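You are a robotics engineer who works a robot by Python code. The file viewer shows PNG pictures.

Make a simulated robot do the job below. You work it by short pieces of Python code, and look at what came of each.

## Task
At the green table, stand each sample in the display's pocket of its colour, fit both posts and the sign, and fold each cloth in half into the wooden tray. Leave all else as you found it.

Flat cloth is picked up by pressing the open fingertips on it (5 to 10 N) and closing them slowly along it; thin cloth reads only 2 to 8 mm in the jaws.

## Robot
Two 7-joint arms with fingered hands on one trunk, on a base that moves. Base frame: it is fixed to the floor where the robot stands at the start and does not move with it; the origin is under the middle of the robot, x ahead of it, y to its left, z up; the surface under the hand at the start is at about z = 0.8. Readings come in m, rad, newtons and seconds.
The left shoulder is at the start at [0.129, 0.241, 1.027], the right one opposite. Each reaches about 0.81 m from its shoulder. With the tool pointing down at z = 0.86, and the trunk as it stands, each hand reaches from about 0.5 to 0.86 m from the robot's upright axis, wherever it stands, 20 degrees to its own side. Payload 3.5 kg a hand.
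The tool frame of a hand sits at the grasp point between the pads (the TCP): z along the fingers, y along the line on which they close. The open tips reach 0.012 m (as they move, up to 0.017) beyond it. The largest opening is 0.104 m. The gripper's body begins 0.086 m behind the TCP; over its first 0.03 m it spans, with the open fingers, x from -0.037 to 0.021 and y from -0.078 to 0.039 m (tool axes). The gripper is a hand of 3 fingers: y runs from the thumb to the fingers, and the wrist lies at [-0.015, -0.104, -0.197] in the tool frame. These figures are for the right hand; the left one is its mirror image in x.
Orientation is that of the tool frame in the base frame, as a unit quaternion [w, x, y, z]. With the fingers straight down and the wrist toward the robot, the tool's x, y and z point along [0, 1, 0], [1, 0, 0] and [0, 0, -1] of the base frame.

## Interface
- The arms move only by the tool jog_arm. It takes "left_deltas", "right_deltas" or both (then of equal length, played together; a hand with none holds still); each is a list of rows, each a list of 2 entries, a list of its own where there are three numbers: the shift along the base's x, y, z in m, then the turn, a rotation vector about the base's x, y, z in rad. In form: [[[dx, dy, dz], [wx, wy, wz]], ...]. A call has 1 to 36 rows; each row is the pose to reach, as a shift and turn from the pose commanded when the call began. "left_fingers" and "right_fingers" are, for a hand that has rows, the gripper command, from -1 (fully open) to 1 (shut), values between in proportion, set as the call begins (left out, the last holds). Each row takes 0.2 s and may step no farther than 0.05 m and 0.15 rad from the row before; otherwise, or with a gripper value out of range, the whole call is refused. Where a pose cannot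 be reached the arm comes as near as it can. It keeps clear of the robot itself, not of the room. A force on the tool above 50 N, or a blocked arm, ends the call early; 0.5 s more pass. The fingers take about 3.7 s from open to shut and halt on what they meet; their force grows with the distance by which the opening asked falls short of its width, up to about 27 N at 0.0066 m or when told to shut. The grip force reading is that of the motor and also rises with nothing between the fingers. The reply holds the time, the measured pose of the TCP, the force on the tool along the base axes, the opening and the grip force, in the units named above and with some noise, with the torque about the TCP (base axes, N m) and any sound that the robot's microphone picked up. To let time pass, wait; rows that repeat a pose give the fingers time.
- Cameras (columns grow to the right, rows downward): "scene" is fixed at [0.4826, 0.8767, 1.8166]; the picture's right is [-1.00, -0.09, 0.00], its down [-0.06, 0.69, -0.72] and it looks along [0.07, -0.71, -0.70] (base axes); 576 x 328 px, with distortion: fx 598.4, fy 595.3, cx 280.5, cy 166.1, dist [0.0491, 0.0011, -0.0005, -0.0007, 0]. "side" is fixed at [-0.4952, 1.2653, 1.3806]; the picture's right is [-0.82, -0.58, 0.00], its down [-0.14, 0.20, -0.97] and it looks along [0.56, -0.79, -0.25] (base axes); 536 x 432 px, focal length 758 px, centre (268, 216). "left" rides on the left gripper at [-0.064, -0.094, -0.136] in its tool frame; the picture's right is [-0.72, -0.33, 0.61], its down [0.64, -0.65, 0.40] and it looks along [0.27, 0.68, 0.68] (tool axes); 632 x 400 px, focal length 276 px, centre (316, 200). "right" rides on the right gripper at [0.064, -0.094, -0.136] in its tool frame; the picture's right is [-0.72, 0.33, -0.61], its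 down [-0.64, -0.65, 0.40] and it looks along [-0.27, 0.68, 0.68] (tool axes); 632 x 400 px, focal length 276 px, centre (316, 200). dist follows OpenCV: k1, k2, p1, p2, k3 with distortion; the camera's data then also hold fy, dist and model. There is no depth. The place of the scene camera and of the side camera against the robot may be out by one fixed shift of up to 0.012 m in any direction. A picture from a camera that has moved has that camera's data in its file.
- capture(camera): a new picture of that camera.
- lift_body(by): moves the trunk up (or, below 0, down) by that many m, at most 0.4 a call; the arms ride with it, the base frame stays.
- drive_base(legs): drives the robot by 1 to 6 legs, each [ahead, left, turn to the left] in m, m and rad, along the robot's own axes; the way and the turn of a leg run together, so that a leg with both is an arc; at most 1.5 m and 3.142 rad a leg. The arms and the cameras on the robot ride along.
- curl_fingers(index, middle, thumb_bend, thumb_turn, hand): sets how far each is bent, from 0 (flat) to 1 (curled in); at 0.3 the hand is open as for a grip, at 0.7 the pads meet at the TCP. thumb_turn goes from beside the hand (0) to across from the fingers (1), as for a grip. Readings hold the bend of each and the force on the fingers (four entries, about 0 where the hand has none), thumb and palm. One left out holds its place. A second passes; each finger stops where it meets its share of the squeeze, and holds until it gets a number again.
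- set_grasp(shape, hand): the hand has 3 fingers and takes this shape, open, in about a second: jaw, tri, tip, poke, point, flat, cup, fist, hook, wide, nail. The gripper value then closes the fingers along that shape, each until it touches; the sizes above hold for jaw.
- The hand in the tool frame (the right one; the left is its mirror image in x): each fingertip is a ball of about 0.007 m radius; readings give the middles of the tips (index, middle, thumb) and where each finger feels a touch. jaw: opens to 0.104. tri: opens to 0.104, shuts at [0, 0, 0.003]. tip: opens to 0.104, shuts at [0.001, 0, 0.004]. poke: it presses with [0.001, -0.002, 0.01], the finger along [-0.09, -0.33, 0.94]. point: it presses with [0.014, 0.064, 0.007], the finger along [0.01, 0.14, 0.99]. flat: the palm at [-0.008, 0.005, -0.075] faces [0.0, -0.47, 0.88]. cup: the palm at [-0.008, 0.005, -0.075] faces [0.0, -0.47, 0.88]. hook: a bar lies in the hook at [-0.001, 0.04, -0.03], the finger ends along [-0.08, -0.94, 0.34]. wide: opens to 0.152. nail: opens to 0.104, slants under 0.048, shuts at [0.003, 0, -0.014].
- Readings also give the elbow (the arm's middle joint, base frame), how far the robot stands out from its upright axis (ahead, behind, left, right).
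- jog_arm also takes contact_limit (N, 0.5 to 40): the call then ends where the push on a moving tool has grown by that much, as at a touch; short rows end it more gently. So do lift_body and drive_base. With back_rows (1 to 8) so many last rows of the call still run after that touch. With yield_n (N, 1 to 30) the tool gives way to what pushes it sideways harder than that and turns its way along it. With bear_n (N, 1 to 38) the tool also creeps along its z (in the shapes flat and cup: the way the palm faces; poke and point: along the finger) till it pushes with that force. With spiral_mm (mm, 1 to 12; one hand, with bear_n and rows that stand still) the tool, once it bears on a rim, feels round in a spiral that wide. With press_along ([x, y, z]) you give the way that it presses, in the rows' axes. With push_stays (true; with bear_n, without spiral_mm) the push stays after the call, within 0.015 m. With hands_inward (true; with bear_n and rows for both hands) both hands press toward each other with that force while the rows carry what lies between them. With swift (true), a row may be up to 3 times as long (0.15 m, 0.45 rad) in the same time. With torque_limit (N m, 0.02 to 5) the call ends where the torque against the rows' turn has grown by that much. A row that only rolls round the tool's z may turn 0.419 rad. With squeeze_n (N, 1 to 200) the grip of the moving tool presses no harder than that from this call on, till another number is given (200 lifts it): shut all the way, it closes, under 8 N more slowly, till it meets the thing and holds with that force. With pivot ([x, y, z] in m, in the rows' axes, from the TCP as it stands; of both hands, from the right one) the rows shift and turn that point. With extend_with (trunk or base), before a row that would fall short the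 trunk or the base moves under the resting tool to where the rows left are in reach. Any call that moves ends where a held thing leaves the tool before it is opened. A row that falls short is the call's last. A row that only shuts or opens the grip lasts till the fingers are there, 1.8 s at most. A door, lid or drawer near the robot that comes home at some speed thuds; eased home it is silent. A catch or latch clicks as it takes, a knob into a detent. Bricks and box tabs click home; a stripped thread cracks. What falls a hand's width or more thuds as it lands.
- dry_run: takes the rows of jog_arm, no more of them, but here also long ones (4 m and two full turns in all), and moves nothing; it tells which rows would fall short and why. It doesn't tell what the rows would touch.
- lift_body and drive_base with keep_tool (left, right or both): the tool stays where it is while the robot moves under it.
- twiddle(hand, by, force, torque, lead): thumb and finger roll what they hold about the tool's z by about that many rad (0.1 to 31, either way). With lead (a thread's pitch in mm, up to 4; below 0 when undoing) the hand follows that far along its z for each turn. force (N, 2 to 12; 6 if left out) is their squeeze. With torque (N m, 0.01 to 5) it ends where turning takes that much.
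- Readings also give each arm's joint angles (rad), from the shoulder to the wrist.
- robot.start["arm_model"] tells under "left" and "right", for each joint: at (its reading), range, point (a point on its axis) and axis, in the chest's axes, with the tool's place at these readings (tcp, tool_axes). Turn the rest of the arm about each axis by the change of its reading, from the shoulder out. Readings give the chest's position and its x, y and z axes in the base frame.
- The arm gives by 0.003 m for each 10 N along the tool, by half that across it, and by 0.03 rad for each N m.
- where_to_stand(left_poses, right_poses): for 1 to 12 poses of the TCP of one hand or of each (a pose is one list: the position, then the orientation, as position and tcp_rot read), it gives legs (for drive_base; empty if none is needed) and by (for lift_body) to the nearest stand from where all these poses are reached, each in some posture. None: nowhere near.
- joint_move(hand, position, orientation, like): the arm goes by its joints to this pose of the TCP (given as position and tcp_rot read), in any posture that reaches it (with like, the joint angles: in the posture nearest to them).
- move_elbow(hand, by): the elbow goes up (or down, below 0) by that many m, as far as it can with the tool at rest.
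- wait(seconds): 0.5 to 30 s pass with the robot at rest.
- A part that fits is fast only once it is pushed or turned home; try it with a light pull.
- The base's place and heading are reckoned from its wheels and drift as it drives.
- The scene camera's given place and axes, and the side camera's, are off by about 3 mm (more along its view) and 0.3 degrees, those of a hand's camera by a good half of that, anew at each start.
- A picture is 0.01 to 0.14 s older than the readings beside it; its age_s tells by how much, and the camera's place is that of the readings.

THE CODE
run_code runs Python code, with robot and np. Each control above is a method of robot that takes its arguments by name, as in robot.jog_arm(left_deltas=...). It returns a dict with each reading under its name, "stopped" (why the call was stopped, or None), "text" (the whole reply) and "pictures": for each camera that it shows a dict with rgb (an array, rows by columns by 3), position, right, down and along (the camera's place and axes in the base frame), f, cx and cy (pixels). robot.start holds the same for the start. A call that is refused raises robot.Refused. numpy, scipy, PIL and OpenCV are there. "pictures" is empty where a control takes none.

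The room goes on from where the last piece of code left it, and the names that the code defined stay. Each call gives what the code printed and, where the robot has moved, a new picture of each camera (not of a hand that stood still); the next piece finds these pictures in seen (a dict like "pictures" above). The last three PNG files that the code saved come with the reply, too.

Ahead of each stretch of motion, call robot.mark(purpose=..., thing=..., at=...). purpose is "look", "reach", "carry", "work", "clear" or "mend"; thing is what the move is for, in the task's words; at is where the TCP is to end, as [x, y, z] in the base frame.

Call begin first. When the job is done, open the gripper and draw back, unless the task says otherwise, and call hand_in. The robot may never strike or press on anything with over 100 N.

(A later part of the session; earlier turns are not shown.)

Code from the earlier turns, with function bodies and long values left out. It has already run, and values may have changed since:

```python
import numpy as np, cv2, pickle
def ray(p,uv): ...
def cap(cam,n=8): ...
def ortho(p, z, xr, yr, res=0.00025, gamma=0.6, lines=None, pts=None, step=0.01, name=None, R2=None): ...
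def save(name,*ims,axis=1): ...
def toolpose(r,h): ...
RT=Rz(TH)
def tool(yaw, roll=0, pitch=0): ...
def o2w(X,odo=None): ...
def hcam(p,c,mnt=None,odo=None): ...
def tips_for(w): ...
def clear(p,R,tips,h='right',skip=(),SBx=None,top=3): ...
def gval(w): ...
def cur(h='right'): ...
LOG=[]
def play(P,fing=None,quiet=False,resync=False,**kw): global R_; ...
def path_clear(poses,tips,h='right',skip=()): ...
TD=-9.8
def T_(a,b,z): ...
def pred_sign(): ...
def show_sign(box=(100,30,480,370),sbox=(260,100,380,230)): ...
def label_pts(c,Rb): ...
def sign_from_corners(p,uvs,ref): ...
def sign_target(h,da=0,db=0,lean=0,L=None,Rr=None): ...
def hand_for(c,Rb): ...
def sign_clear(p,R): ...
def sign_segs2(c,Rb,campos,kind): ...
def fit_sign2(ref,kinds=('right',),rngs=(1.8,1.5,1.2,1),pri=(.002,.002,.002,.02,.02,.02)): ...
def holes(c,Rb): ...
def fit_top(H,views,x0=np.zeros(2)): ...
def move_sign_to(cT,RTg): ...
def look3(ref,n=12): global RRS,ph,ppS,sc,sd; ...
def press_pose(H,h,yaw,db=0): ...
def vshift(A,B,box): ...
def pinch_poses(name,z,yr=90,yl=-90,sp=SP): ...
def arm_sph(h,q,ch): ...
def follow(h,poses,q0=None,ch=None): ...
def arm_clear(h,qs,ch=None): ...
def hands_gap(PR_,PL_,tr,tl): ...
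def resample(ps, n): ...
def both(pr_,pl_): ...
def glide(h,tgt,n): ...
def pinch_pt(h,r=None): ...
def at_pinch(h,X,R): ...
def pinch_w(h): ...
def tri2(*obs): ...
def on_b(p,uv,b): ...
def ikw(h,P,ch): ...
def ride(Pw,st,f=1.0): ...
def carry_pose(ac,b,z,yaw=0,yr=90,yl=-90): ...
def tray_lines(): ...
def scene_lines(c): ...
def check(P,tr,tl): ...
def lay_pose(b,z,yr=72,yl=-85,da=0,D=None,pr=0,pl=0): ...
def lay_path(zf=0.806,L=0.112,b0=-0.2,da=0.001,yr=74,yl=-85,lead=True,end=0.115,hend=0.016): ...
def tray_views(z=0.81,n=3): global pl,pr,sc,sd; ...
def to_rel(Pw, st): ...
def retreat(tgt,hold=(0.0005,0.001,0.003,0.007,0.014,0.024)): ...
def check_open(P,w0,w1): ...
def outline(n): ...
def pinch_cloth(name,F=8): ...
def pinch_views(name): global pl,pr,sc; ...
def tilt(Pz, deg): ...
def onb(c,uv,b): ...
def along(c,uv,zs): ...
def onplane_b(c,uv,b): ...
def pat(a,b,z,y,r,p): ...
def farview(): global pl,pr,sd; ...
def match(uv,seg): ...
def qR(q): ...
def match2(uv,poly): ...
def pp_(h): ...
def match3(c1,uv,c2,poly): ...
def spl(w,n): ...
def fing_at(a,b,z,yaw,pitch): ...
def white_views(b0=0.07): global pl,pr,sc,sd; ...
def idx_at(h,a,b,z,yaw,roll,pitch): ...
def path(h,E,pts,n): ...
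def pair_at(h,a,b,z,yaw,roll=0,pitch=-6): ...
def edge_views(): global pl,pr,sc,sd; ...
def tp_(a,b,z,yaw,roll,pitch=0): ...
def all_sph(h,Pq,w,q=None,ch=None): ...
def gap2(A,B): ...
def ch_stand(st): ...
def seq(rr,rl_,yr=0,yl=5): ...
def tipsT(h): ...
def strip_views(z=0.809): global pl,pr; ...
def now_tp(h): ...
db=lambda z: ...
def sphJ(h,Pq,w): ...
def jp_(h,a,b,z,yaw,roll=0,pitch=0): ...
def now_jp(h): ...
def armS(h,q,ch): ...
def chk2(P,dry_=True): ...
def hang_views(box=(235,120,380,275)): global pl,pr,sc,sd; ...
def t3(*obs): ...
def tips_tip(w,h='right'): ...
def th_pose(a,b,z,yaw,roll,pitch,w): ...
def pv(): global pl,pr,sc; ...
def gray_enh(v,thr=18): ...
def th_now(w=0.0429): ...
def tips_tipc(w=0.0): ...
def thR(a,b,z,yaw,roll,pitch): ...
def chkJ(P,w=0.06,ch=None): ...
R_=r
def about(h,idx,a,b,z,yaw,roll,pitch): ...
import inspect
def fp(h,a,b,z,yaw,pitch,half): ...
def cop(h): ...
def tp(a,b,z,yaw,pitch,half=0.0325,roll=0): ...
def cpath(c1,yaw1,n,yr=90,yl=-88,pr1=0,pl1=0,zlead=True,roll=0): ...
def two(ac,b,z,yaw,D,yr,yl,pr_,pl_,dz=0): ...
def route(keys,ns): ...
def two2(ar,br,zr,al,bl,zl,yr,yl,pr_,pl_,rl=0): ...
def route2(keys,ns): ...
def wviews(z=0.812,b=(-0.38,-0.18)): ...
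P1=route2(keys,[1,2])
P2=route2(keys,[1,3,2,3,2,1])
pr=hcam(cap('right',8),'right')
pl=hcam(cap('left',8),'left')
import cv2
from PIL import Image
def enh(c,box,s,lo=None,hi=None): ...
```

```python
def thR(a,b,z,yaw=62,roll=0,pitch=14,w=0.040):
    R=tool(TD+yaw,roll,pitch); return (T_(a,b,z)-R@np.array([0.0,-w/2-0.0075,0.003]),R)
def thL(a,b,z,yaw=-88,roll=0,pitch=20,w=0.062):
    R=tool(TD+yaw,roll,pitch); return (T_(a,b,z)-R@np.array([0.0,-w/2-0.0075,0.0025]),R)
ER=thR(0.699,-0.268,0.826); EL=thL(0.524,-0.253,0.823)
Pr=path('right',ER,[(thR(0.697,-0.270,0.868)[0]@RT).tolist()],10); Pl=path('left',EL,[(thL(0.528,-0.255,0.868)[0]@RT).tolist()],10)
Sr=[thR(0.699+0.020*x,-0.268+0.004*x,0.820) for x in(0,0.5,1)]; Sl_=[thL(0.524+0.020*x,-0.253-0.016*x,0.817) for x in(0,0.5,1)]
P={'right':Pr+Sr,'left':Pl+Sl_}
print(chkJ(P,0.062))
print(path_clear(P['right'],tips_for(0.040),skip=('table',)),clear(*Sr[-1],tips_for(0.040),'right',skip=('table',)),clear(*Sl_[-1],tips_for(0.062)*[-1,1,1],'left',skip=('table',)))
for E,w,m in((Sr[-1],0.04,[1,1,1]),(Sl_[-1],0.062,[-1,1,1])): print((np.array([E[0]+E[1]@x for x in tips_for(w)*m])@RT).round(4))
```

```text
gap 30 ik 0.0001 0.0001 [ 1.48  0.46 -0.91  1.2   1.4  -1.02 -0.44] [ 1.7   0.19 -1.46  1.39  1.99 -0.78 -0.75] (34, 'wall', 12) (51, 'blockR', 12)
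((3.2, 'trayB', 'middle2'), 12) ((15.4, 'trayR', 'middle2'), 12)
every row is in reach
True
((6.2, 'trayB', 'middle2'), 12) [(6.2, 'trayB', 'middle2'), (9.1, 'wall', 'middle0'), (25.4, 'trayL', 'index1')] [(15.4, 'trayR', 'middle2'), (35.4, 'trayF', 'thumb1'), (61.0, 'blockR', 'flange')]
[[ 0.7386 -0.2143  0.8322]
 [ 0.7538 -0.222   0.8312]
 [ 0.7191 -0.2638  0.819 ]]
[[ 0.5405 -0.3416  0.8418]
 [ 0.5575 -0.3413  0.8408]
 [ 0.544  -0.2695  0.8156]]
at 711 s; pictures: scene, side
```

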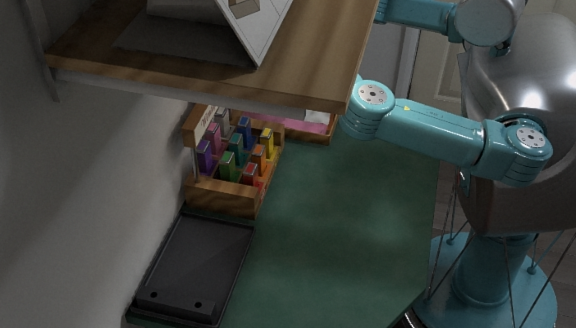

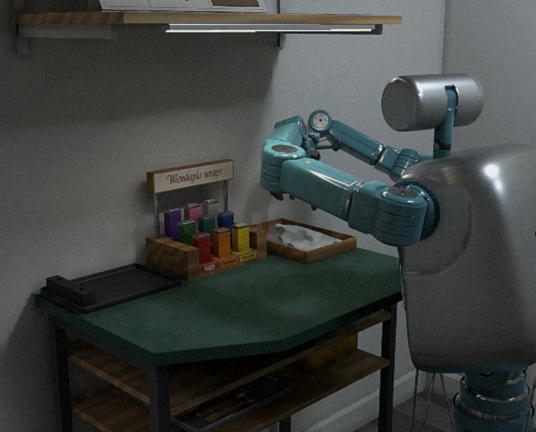

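```python
for yw in(62,70,76):
    E=thR(0.719,-0.264,0.820,yw,0,15,0.032); print(yw,clear(*E,tips_for(0.032),'right',skip=('table',)),arm_clear('right',follow('right',glide('right',E,6))))
YR,PR_,WR=72,15,0.032
ER=thR(0.699,-0.268,0.828,YR,0,PR_,WR); EL=thL(0.524,-0.253,0.825)
Pr=path('right',ER,[(thR(0.697,-0.270,0.868,YR,0,PR_,WR)[0]@RT).tolist()],10); Pl=path('left',EL,[(thL(0.528,-0.255,0.868)[0]@RT).tolist()],10)
P={'right':Pr,'left':Pl}
if chkJ(P,0.062):
    robot.mark(purpose='reach',thing='white cloth',at=ER[0].round(3).tolist())
    play(P,{'right':gval(WR),'left':gval(0.062)})
    print(tipsT('right').round(4)); print(tipsT('left').round(4))
    pr=hcam(cap('right',8),'right'); pl=hcam(cap('left',8),'left')
    Image.fromarray(enh(pr,(170,190,350,360),6)).save('a.png')
    Image.fromarray(enh(pl,(290,220,480,400),6)).save('b.png')
    save('c.png',*[ortho(c,0.813,(0.49,0.78),(-0.38,-0.18),res=0.0003,R2=RT,step=0.02) for c in(pr,pl)])
```

```text
62 [(8.9, 'trayB', 'middle1'), (12.3, 'wall', 'middle0'), (31.1, 'trayL', 'index1')] (37, 'wall', 1)
70 [(14.5, 'trayB', 'middle1'), (18.8, 'wall', 'middle0'), (29.2, 'trayL', 'index1')] (25, 'wall', 5)
76 [(19.3, 'trayB', 'middle1'), (24.1, 'wall', 'middle0'), (28.5, 'trayL', 'index1')] (16, 'wall', 5)
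gap 55 ik 0.0001 0.0001 [ 1.46  0.49 -0.86  1.23  1.54 -1.12 -0.63] [ 1.72  0.28 -1.47  1.53  1.97 -0.75 -0.68] (35, 'wall', 2) (63, 'blockR', 9)
((26.5, 'trayL', 'index2'), 7) ((16.5, 'trayF', 'thumb1'), 9)
every row is in reach
right err mm [ 1.  -0.5 -0.3] deg [-0.21 -0.02  0.14]
left err mm [ 0.1 -0.1  0.2] deg [ 0.12 -0.5  -0.14]
t 713.7 stopped None
right p [0.6528, -0.3705, 0.8367] F [0.3, 1.6, 0.2] M [-0.19, 0.05, -0.02] w 0.03 gf 0.0 bend [0.58, 0.58, 0.59, 1.0] ff [0.0, 0.0, 0.0, 0.0, 0.0, 0.1]
left p [0.4669, -0.3795, 0.8407] F [-0.2, -1.9, 0.9] M [0.31, 0.0, -0.05] w 0.0597 gf 0.0 bend [0.47, 0.47, 0.47, 1.0] ff [0.1, 0.0, 0.0, 0.0, 0.1, 0.1]
left joints allow a turn about the tool's z of: [1.396, -0.175] | right joints allow a turn about the tool's z of: [2.793, -0.698]
[[ 0.708  -0.2233  0.8392]
 [ 0.7241 -0.2289  0.8382]
 [ 0.7001 -0.2683  0.828 ]]
[[ 0.5208 -0.3253  0.85  ]
 [ 0.5377 -0.3254  0.8499]
 [ 0.524  -0.2533  0.8251]]
at 714 s; pictures: scene, right, left, side, a.png, b.png, c.png
```

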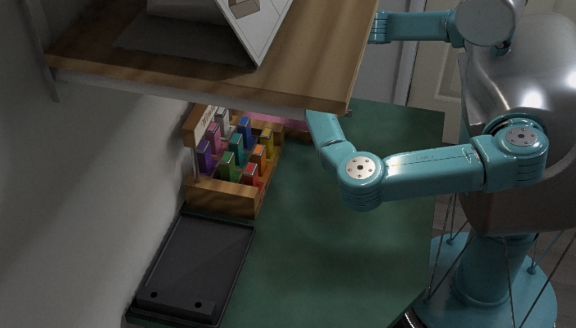

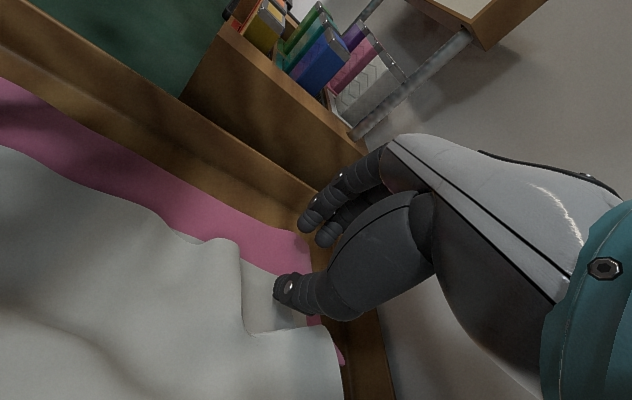

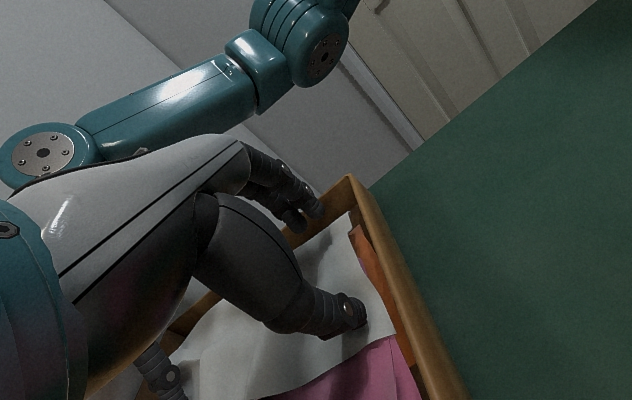

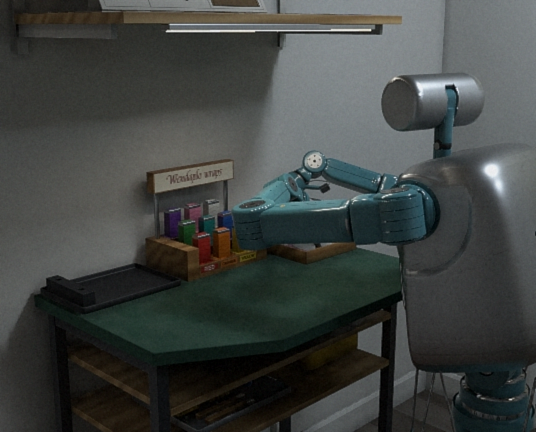

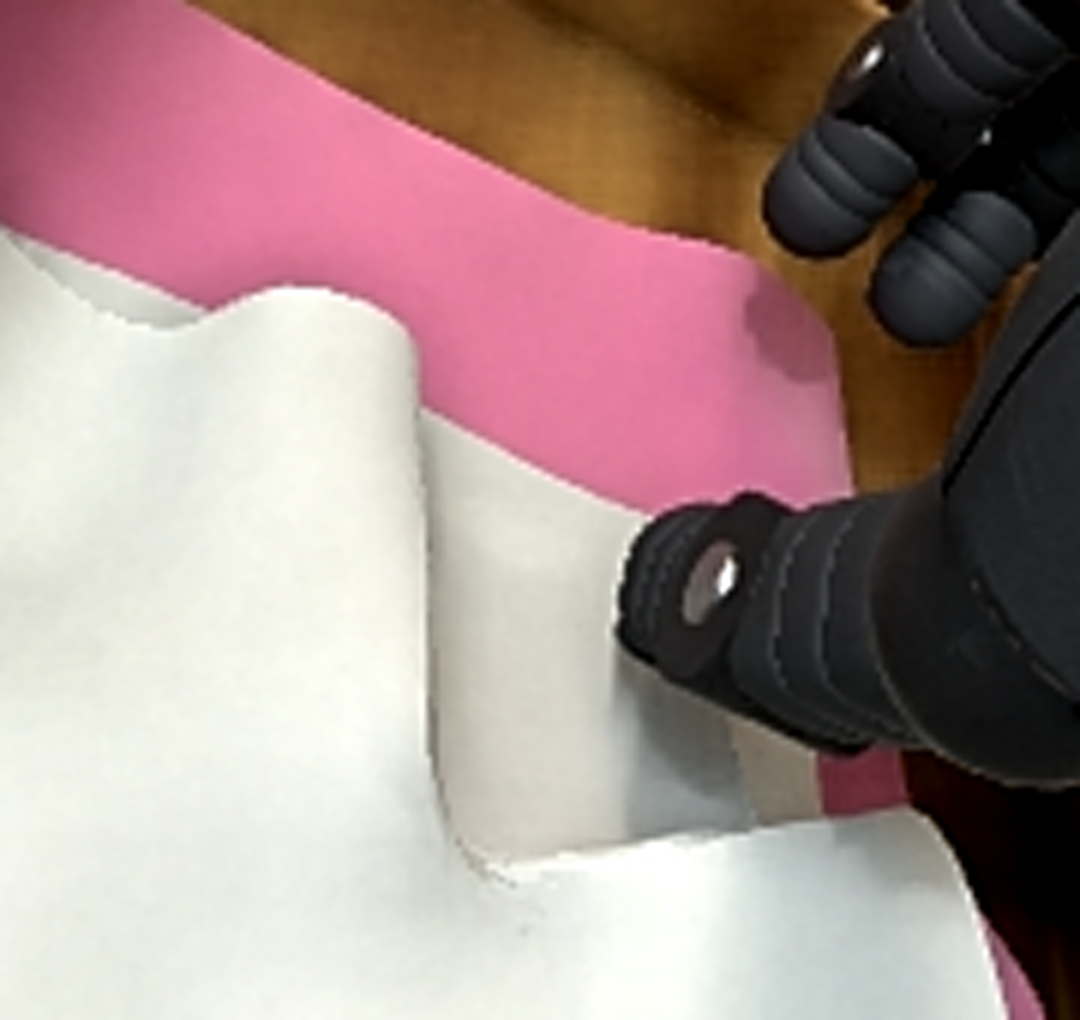

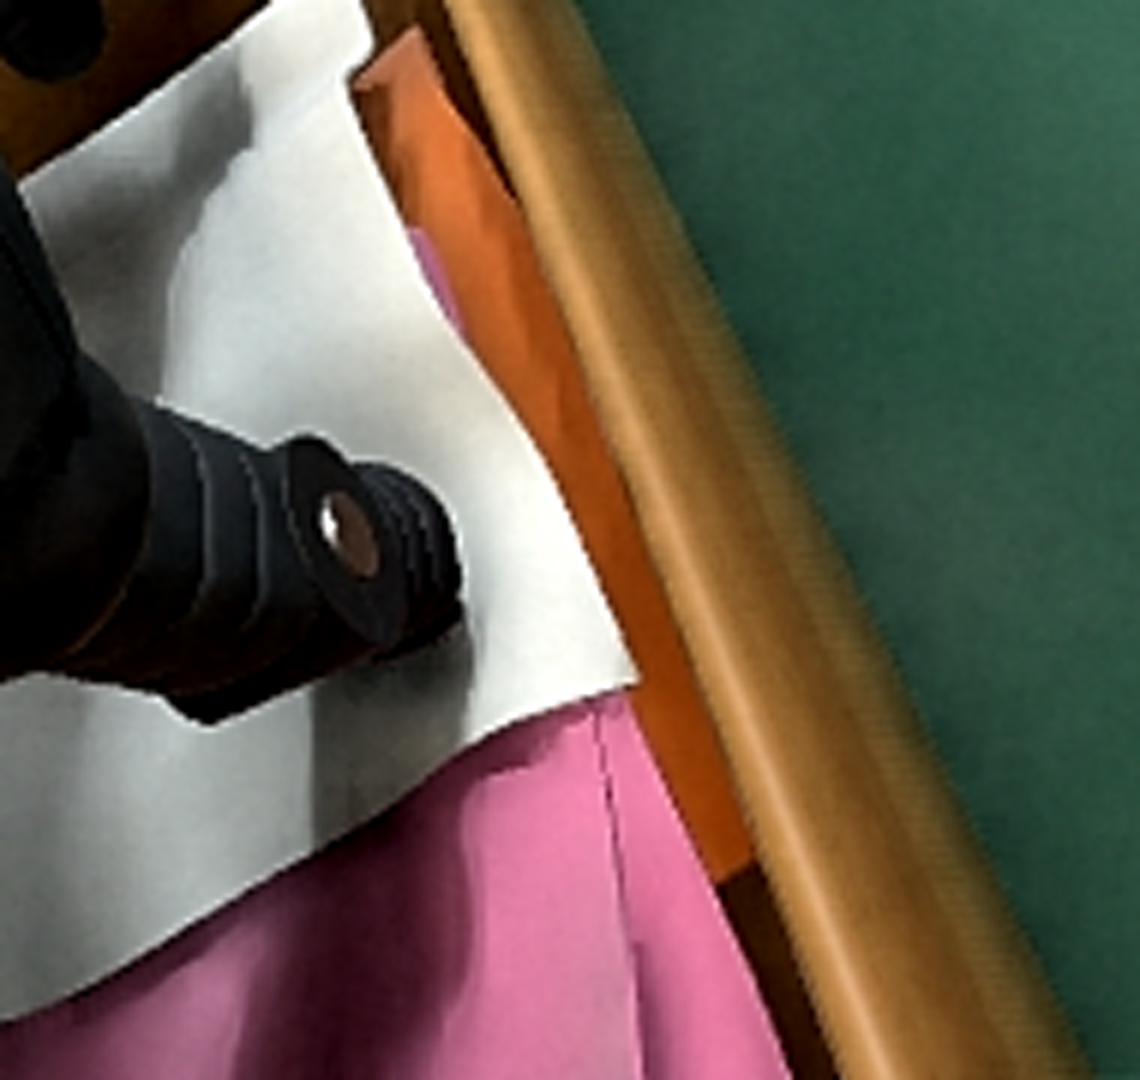

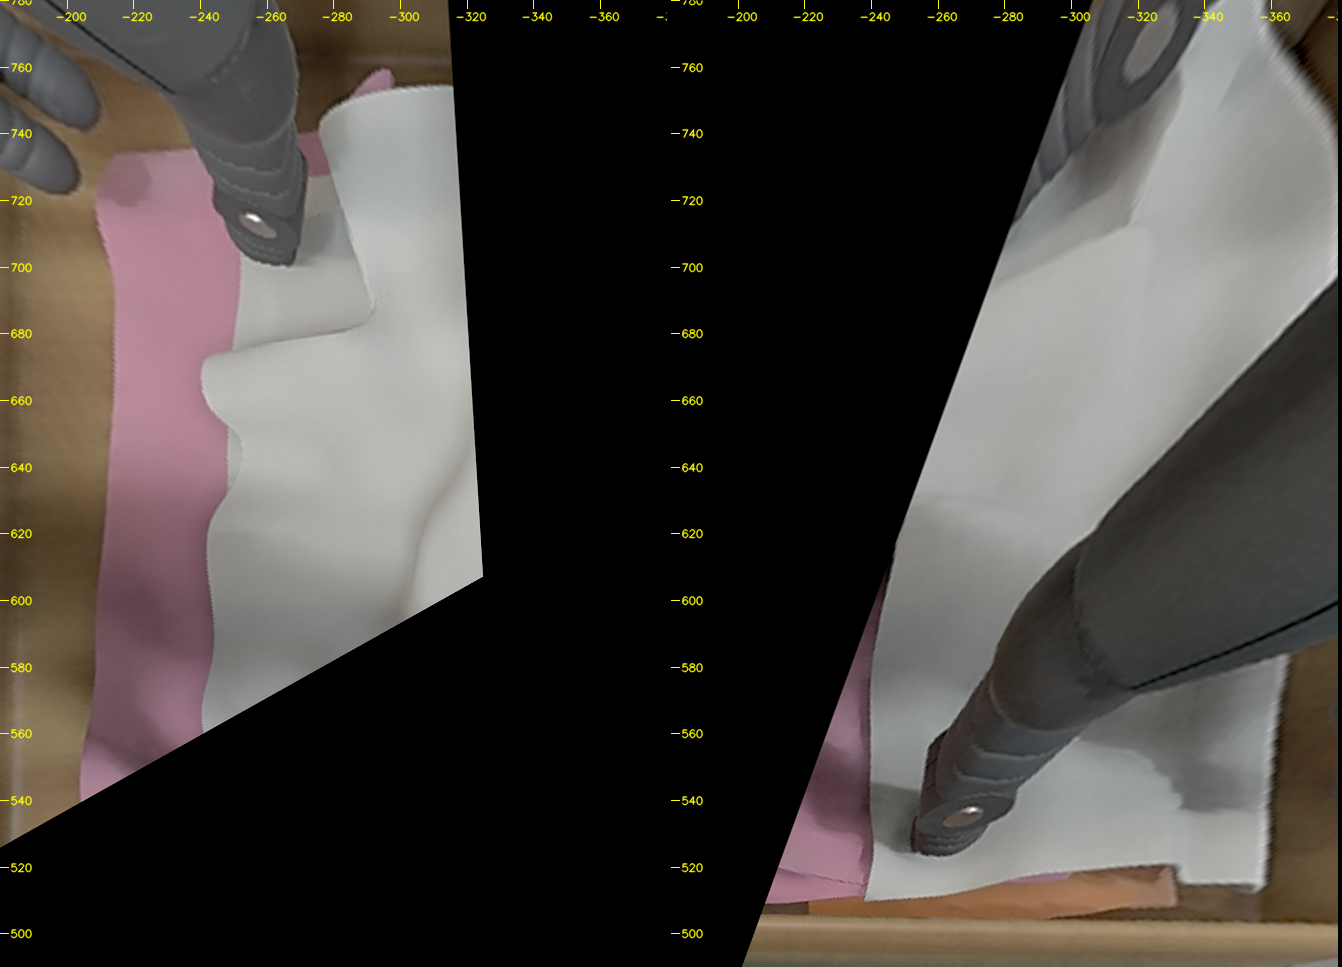

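```python
robot.mark(purpose='work',thing='white cloth',at=thR(0.717,-0.265,0.820,YR,0,PR_,WR)[0].round(3).tolist())
play({'right':[thR(0.699,-0.268,z,YR,0,PR_,WR) for z in(0.824,0.8215)],'left':[thL(0.524,-0.252,z) for z in(0.821,0.8185)]},quiet=True)
print(R_['right_wrist_force'],R_['left_wrist_force'])
us=[0,0,0,0.08,0.28,0.52,0.76,0.93,1.0]
P={'right':[thR(0.699+0.019*u,-0.268+0.003*u,0.8215,YR,0,PR_,WR) for u in us],'left':[thL(0.524+0.021*u,-0.252-0.018*u,0.8185) for u in us]}
play(P,bear_n=2.5,press_along=[0,0,-1])
print(tipsT('right').round(4)); print(tipsT('left').round(4))
def cviews():
    global pr,pl
    pr=hcam(cap('right',6),'right'); pl=hcam(cap('left',6),'left')
    Image.fromarray(enh(pr,(150,190,350,380),5.5)).save('a.png')
    Image.fromarray(enh(pl,(270,210,480,400),5.5)).save('b.png')
    save('c.png',*[ortho(c,0.813,(0.49,0.78),(-0.38,-0.18),res=0.0003,R2=RT,step=0.02) for c in(pr,pl)])
cviews()
```

```text
[-0.1, -0.6, 0.0] [0.0, -1.8, 1.7]
right err mm [ 0.2 -0.5 -5.5] deg [-0.21 -0.02  0.14]
left err mm [-0.2  0.4 -0.7] deg [ 0.24 -0.37 -0.05]
t 716.5 stopped None
right p [0.6712, -0.3708, 0.825] F [-0.6, -0.2, 0.9] M [0.01, -0.03, -0.03] w 0.0339 gf 0.1 bend [0.58, 0.58, 0.56, 1.0] ff [0.0, 0.1, 0.0, 0.0, 0.0, 0.0]
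left p [0.4844, -0.3994, 0.8333] F [-0.3, -1.2, 1.8] M [0.32, -0.01, -0.03] w 0.06 gf 0.1 bend [0.47, 0.47, 0.47, 1.0] ff [0.1, 0.0, 0.0, 0.1, 0.0, 0.0]
left joints allow a turn about the tool's z of: [1.047, -0.349] | right joints allow a turn about the tool's z of: [2.618, -0.524]
[[ 0.7262 -0.2205  0.8275]
 [ 0.7423 -0.226   0.8265]
 [ 0.7184 -0.2667  0.8163]]
[[ 0.5416 -0.342   0.8425]
 [ 0.5585 -0.342   0.8424]
 [ 0.5446 -0.2699  0.8177]]
at 716 s; pictures: scene, right, left, side, a.png, b.png, c.png
```

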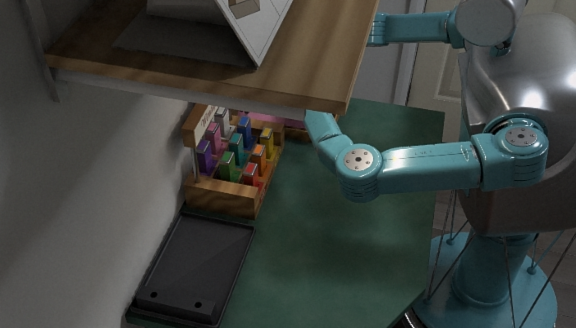

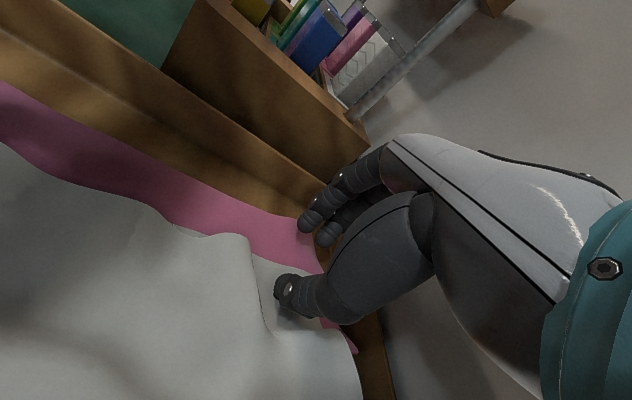

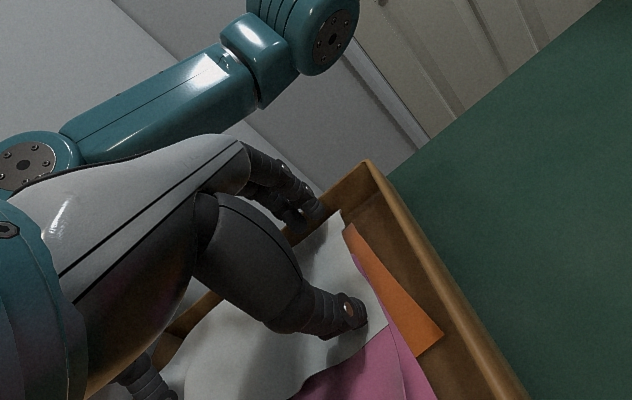

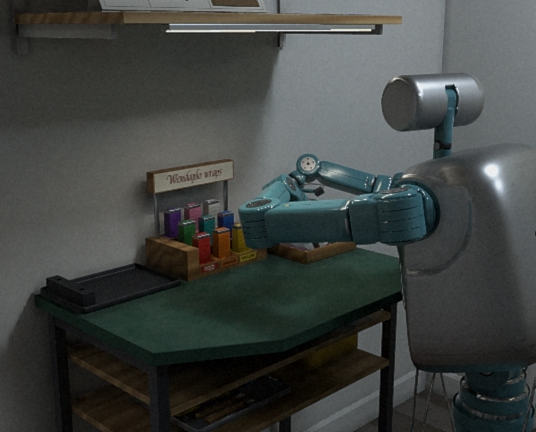

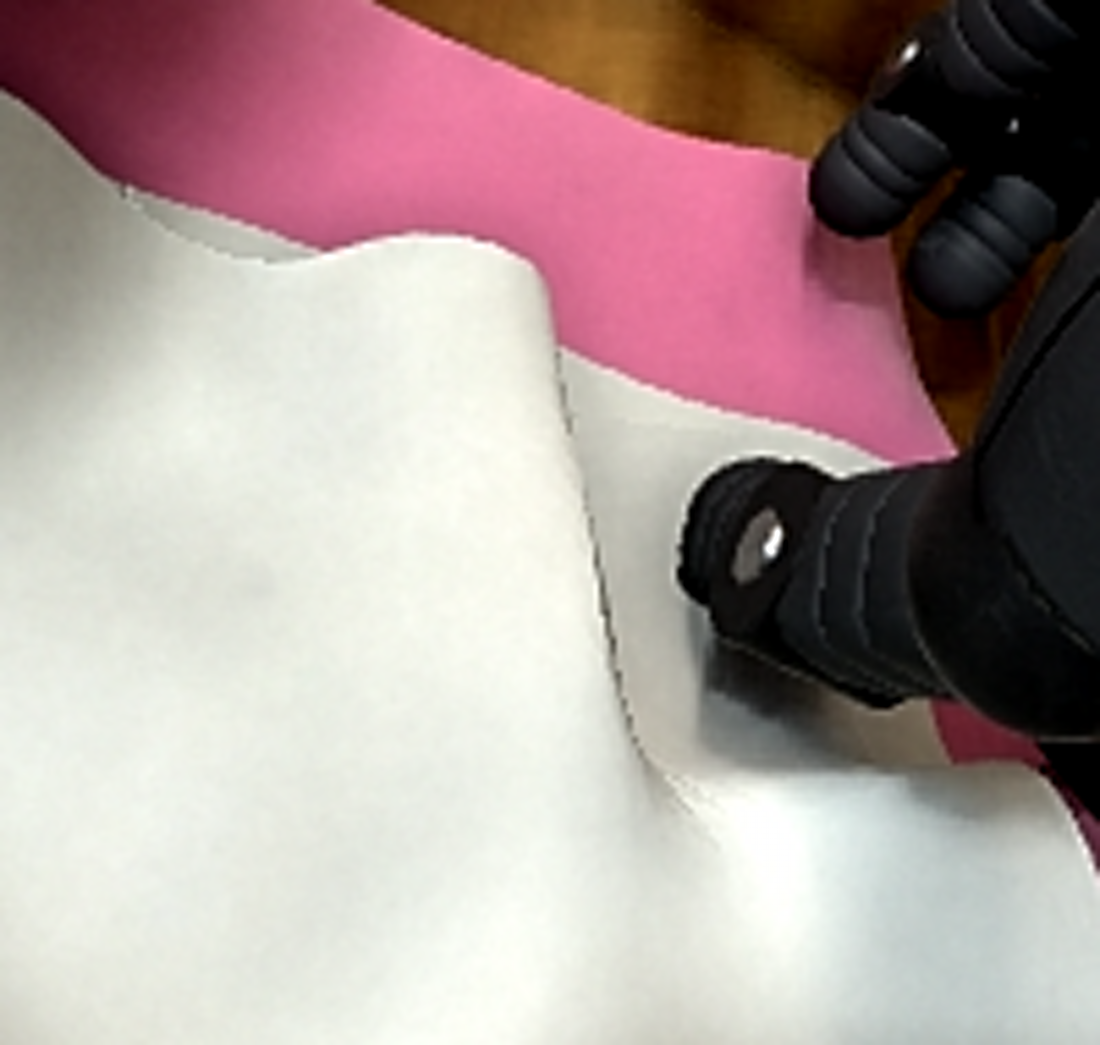

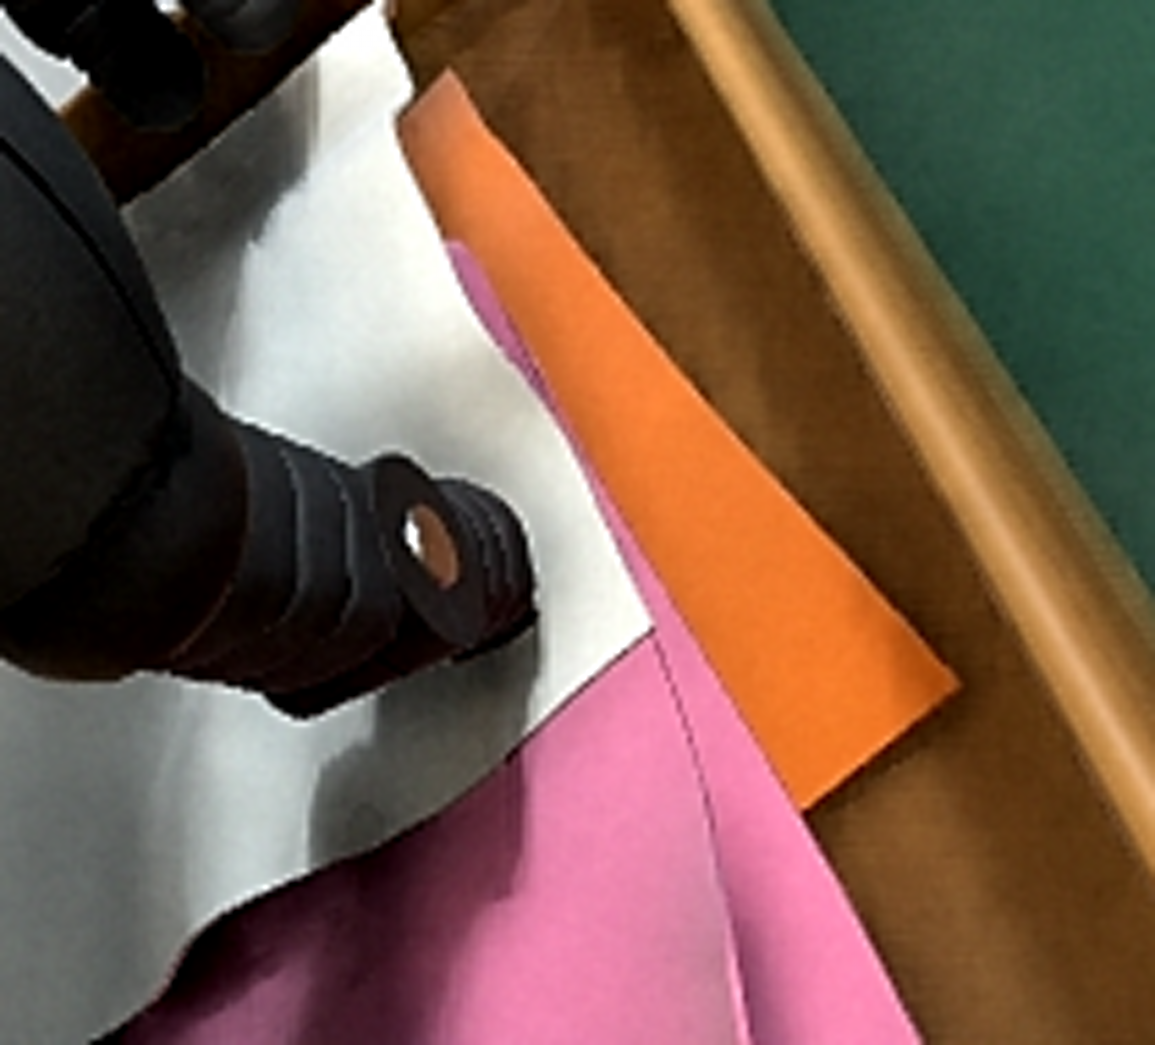

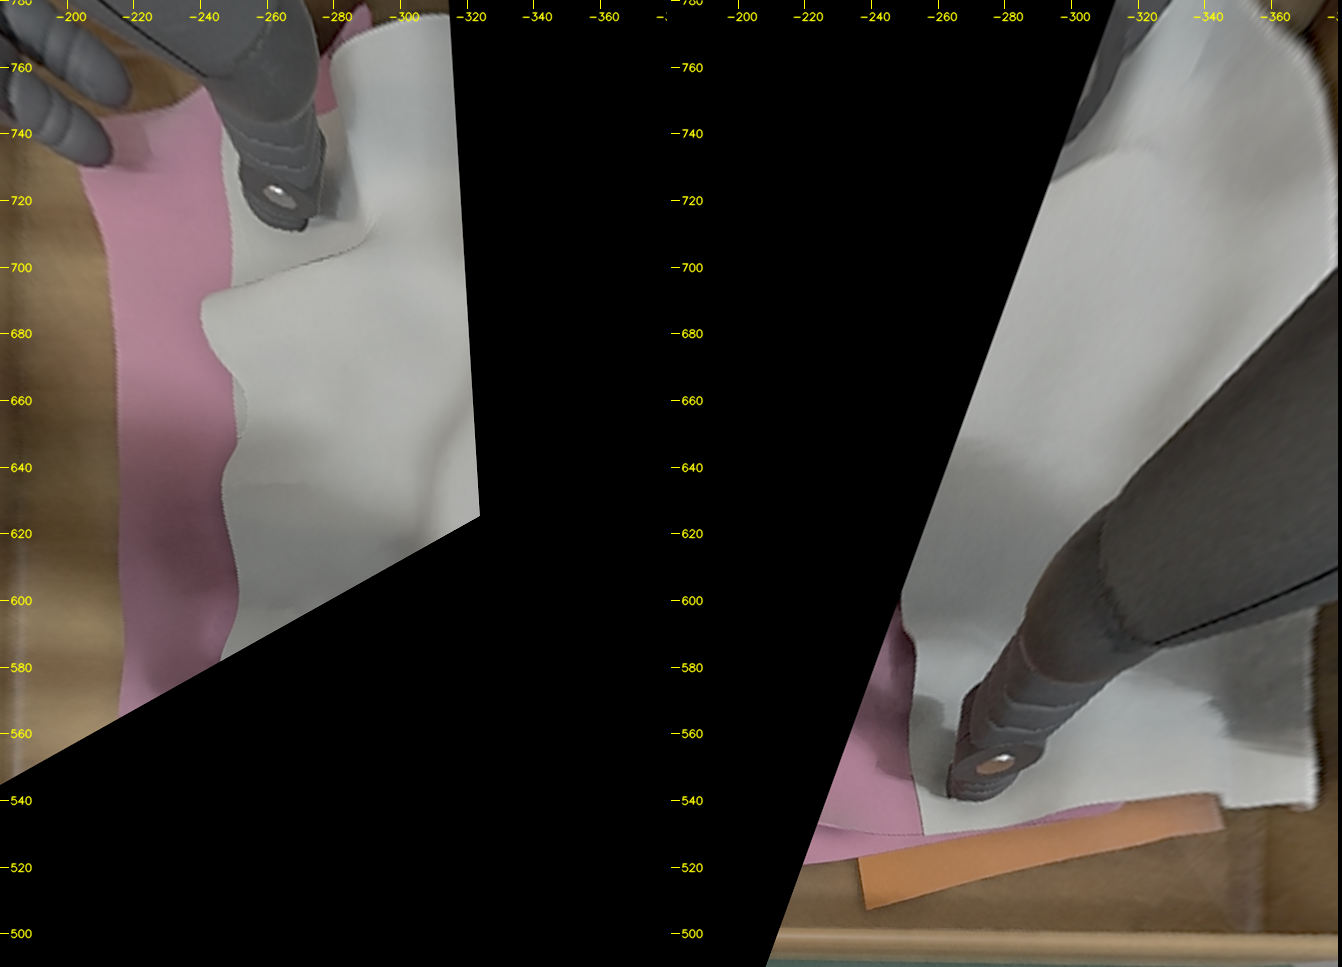

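```python
tR=tipsT('right')[2]; tL=tipsT('left')[2]
def rel(h,d): p,R=cur(h); return (p+T_(*d),R)
us=[0.08,0.3,0.6,0.88,1,1,1,1,1]
P={'right':[rel('right',(-0.009*u,0.006*u,0)) for u in us],'left':[rel('left',(-0.009*u,0.016*u,0)) for u in us]}
robot.mark(purpose='mend',thing='cloths in the tray',at=P['right'][-1][0].round(3).tolist())
play(P,bear_n=4,press_along=[0,0,-1])
print(tipsT('right').round(4)); print(tipsT('left').round(4))
PROBE=[(h,tipsT(h)[2].round(4),R_[h+'_wrist_force'][2]) for h in('right','left')]
for r in LOG:
    if 540<r['t']<626 and 'left_fingertips' in r:
        for h in('left','right'):
            if r[h+'_wrist_force'][2]>1.8:
                pm,Rm=toolpose(r,h); t=np.array([o2w(pm+Rm@x) for x in np.array(r[h+'_fingertips'])])@RT
                print(r['t'],h,r[h+'_shape'],r[h+'_wrist_force'][2],t[t[:,2].argmin()].round(4),t[:,2].argmin())
cviews()
```

```text
right err mm [ 0.5 -0.8 -0.2] deg [-0.13 -0.07 -0.13]
left err mm [ 0.5 -0.5 -1.1] deg [-0.02 -0.24 -0.07]
t 718.4 stopped None
right p [0.6639, -0.3641, 0.8248] F [1.8, -1.3, 4.9] M [-0.08, 0.06, 0.09] w 0.0315 gf 0.1 bend [0.58, 0.58, 0.58, 1.0] ff [0.0, 0.0, 0.0, 0.0, 0.0, 0.1]
left p [0.4788, -0.3826, 0.8322] F [0.4, -3.0, 4.5] M [0.46, -0.02, -0.1] w 0.0612 gf 0.1 bend [0.47, 0.47, 0.46, 1.0] ff [0.1, 0.0, 0.1, 0.0, 0.1, 0.0]
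left joints allow a turn about the tool's z of: [1.222, -0.349] | right joints allow a turn about the tool's z of: [2.793, -0.524]
[[ 0.7179 -0.2151  0.8273]
 [ 0.734  -0.2207  0.8262]
 [ 0.7103 -0.2614  0.8156]]
[[ 0.5331 -0.3264  0.8414]
 [ 0.55   -0.3264  0.8414]
 [ 0.5366 -0.2546  0.8169]]
540.5 left tip 6.4 [ 0.5866 -0.2138  0.8131] 0
540.5 right tip 6.6 [ 0.7381 -0.214   0.8133] 0
541.9 left tip 4.9 [ 0.5867 -0.2143  0.8121] 0
541.9 right tip 5.3 [ 0.7387 -0.2136  0.812 ] 0
543.2 left tip 7.1 [ 0.5873 -0.2146  0.8125] 0
543.2 right tip 8.5 [ 0.7388 -0.2139  0.8119] 0
546.1 left tip 7.4 [ 0.5787 -0.2172  0.8133] 0
546.1 right tip 7.5 [ 0.6923 -0.2129  0.8119] 0
560.6 left jaw 1.9 [ 0.5807 -0.2349  0.8157] 0
585.3 left jaw 3.5 [ 0.5947 -0.2327  0.8157] 0
587.9 left jaw 4.5 [ 0.6012 -0.2163  0.8133] 1
590.0 left jaw 3.1 [ 0.5276 -0.2198  0.8145] 2
593.4 left jaw 3.0 [ 0.5635 -0.227   0.8162] 2
595.5 left jaw 2.4 [ 0.6211 -0.2395  0.8136] 1
597.4 left jaw 4.5 [ 0.6199 -0.2393  0.8134] 1
601.6 left fingers 4.2 [ 0.6188 -0.2385  0.8138] 1
618.7 left jaw 4.7 [ 0.5305 -0.2074  0.8155] 2
618.7 right fingers 2.8 [ 0.6848 -0.2714  0.8147] 2
at 718 s; pictures: scene, right, left, side, a.png, b.png, c.png
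```

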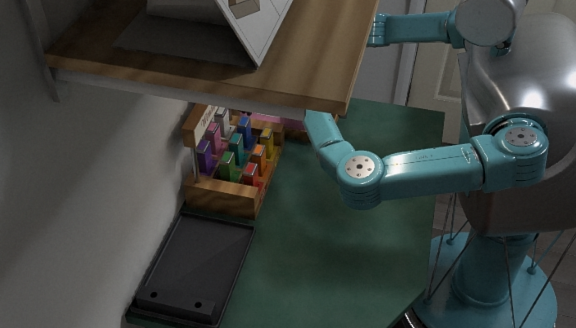

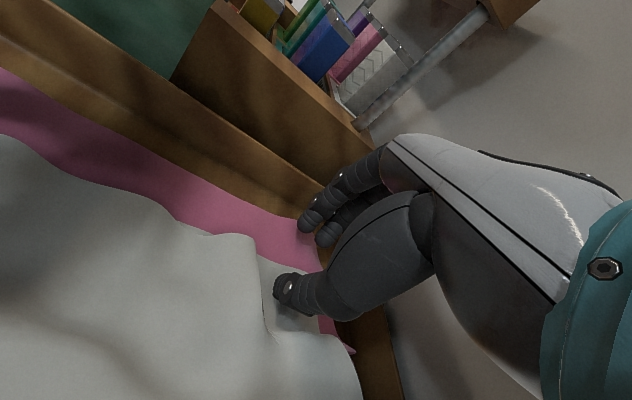

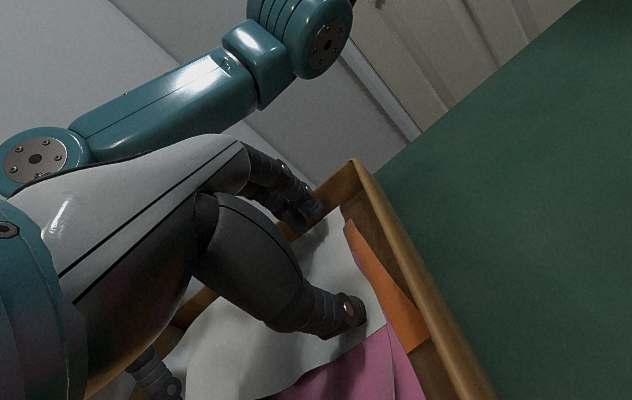

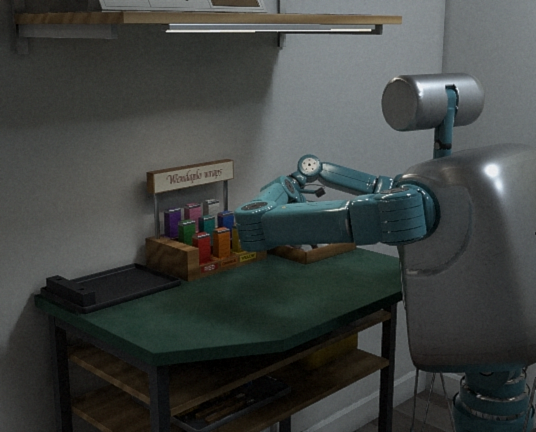

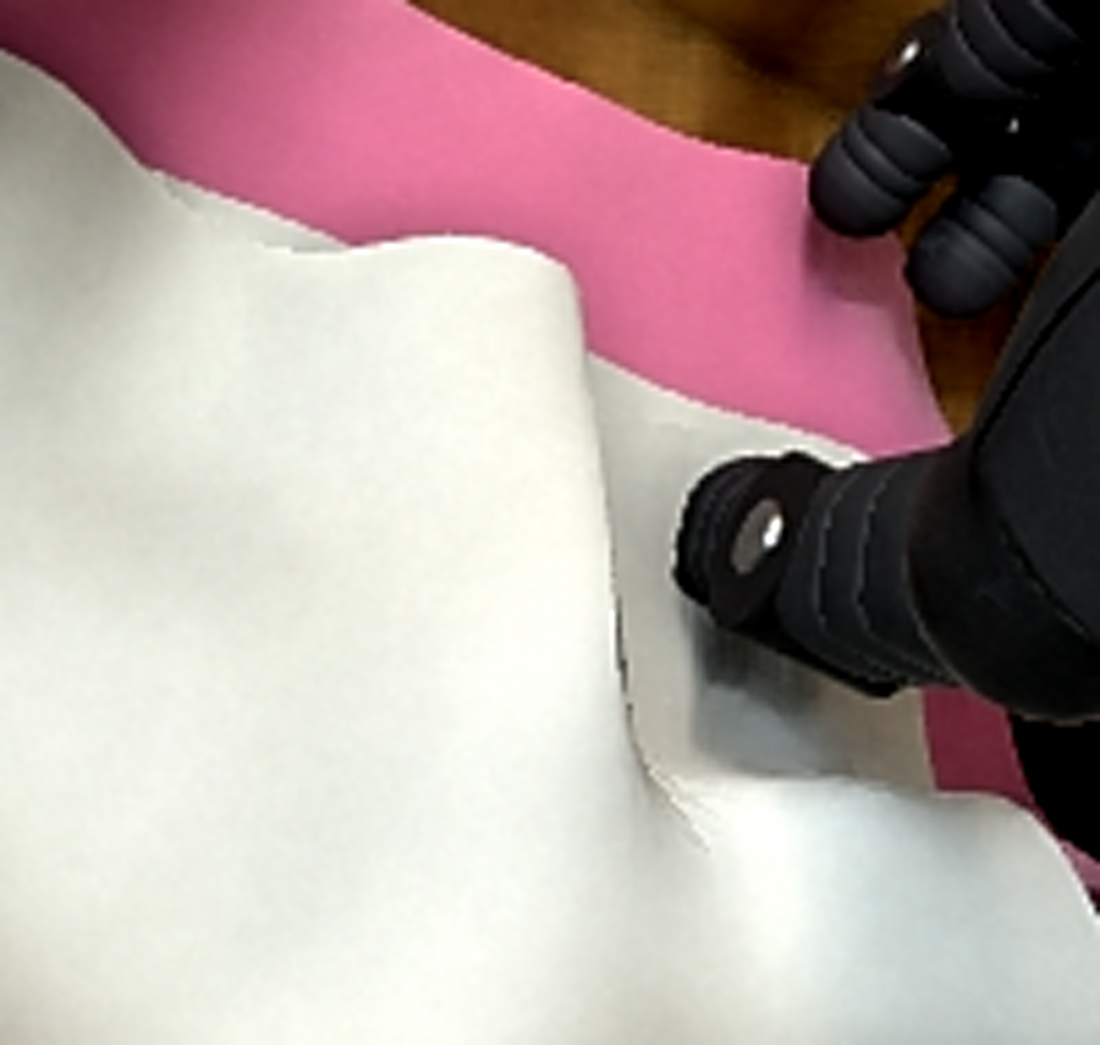

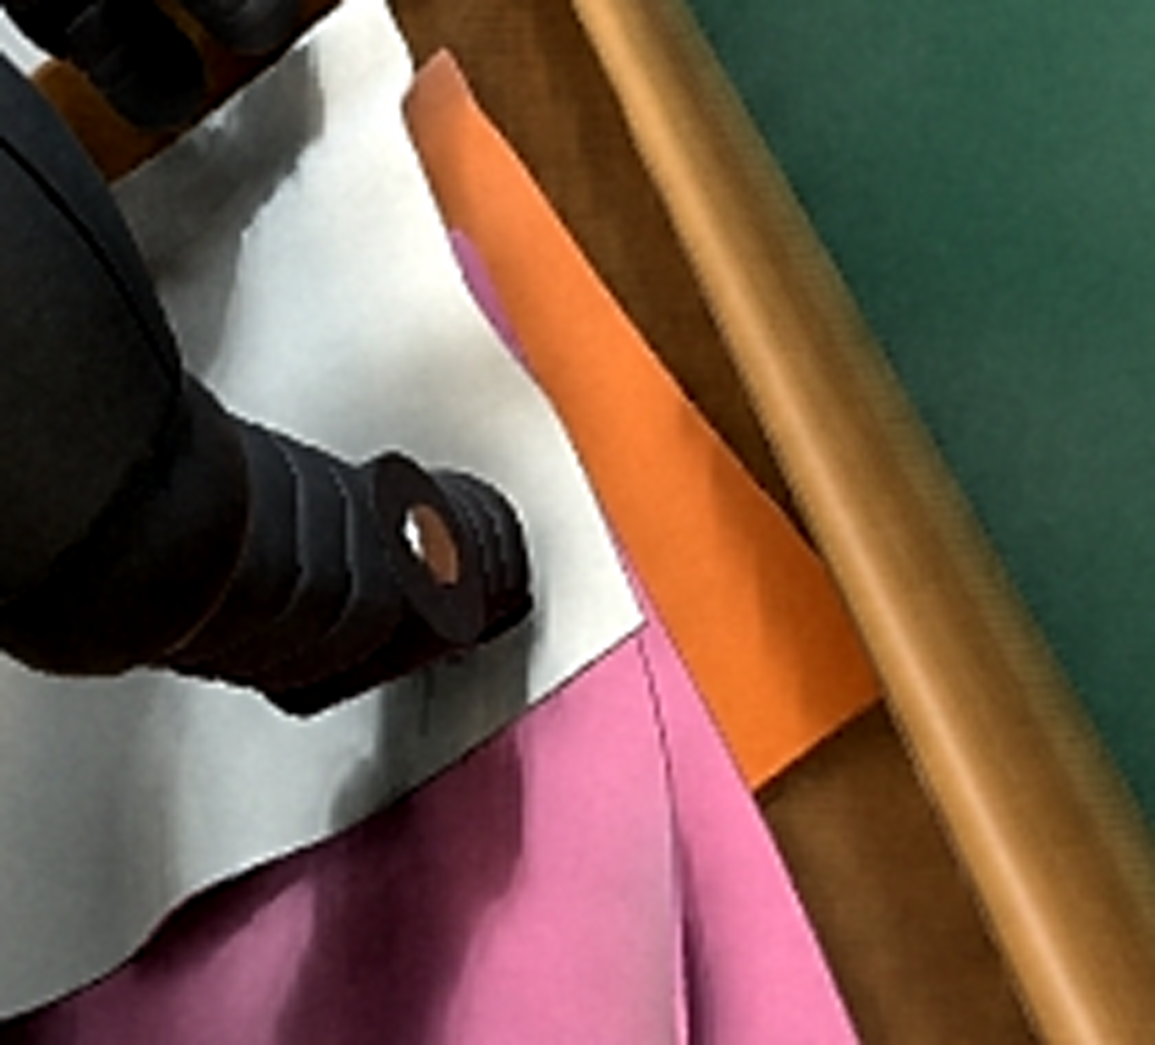

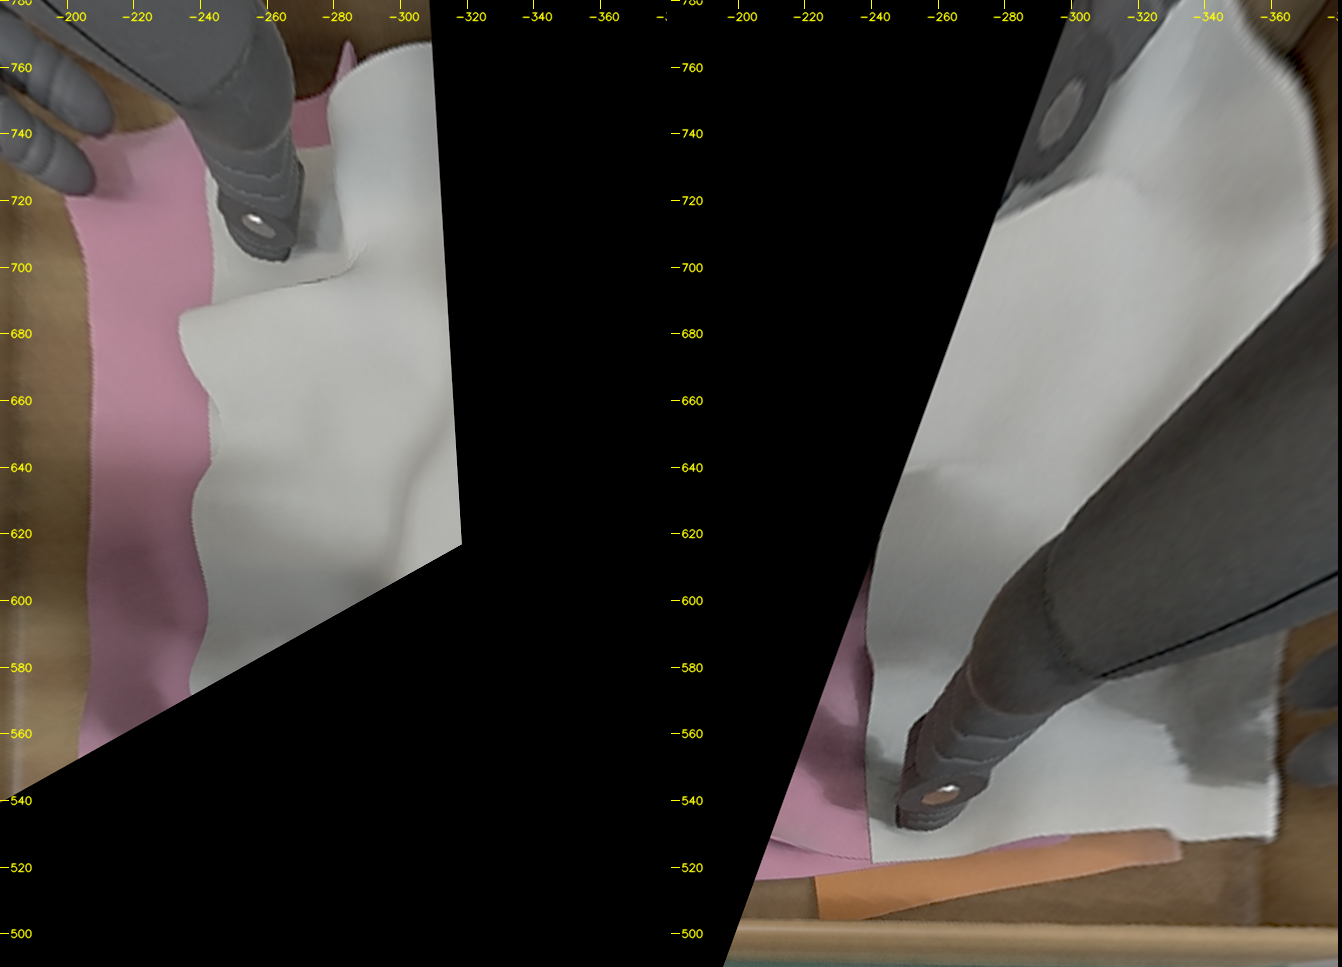

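```python
pl=hcam(cap('left',16),'left')
Image.fromarray(enh(pl,(305,290,400,380),12,lo=15,hi=110)).save('a.png')
o=ortho(pl,0.811,(0.51,0.61),(-0.30,-0.22),res=0.0001,R2=RT,step=0.01)
save('b.png',o)
for uv in[(347.3,333.6),(347.3,343.6),(352,329)]:
    o_,d_=ray(pl,uv); print(((o_+d_*(0.811-o_[2])/d_[2])@RT).round(4))
```

```text
[ 0.5466 -0.2485  0.811 ]
[ 0.5478 -0.2434  0.811 ]
[ 0.543  -0.2494  0.811 ]
at 718 s; pictures: a.png, b.png
```

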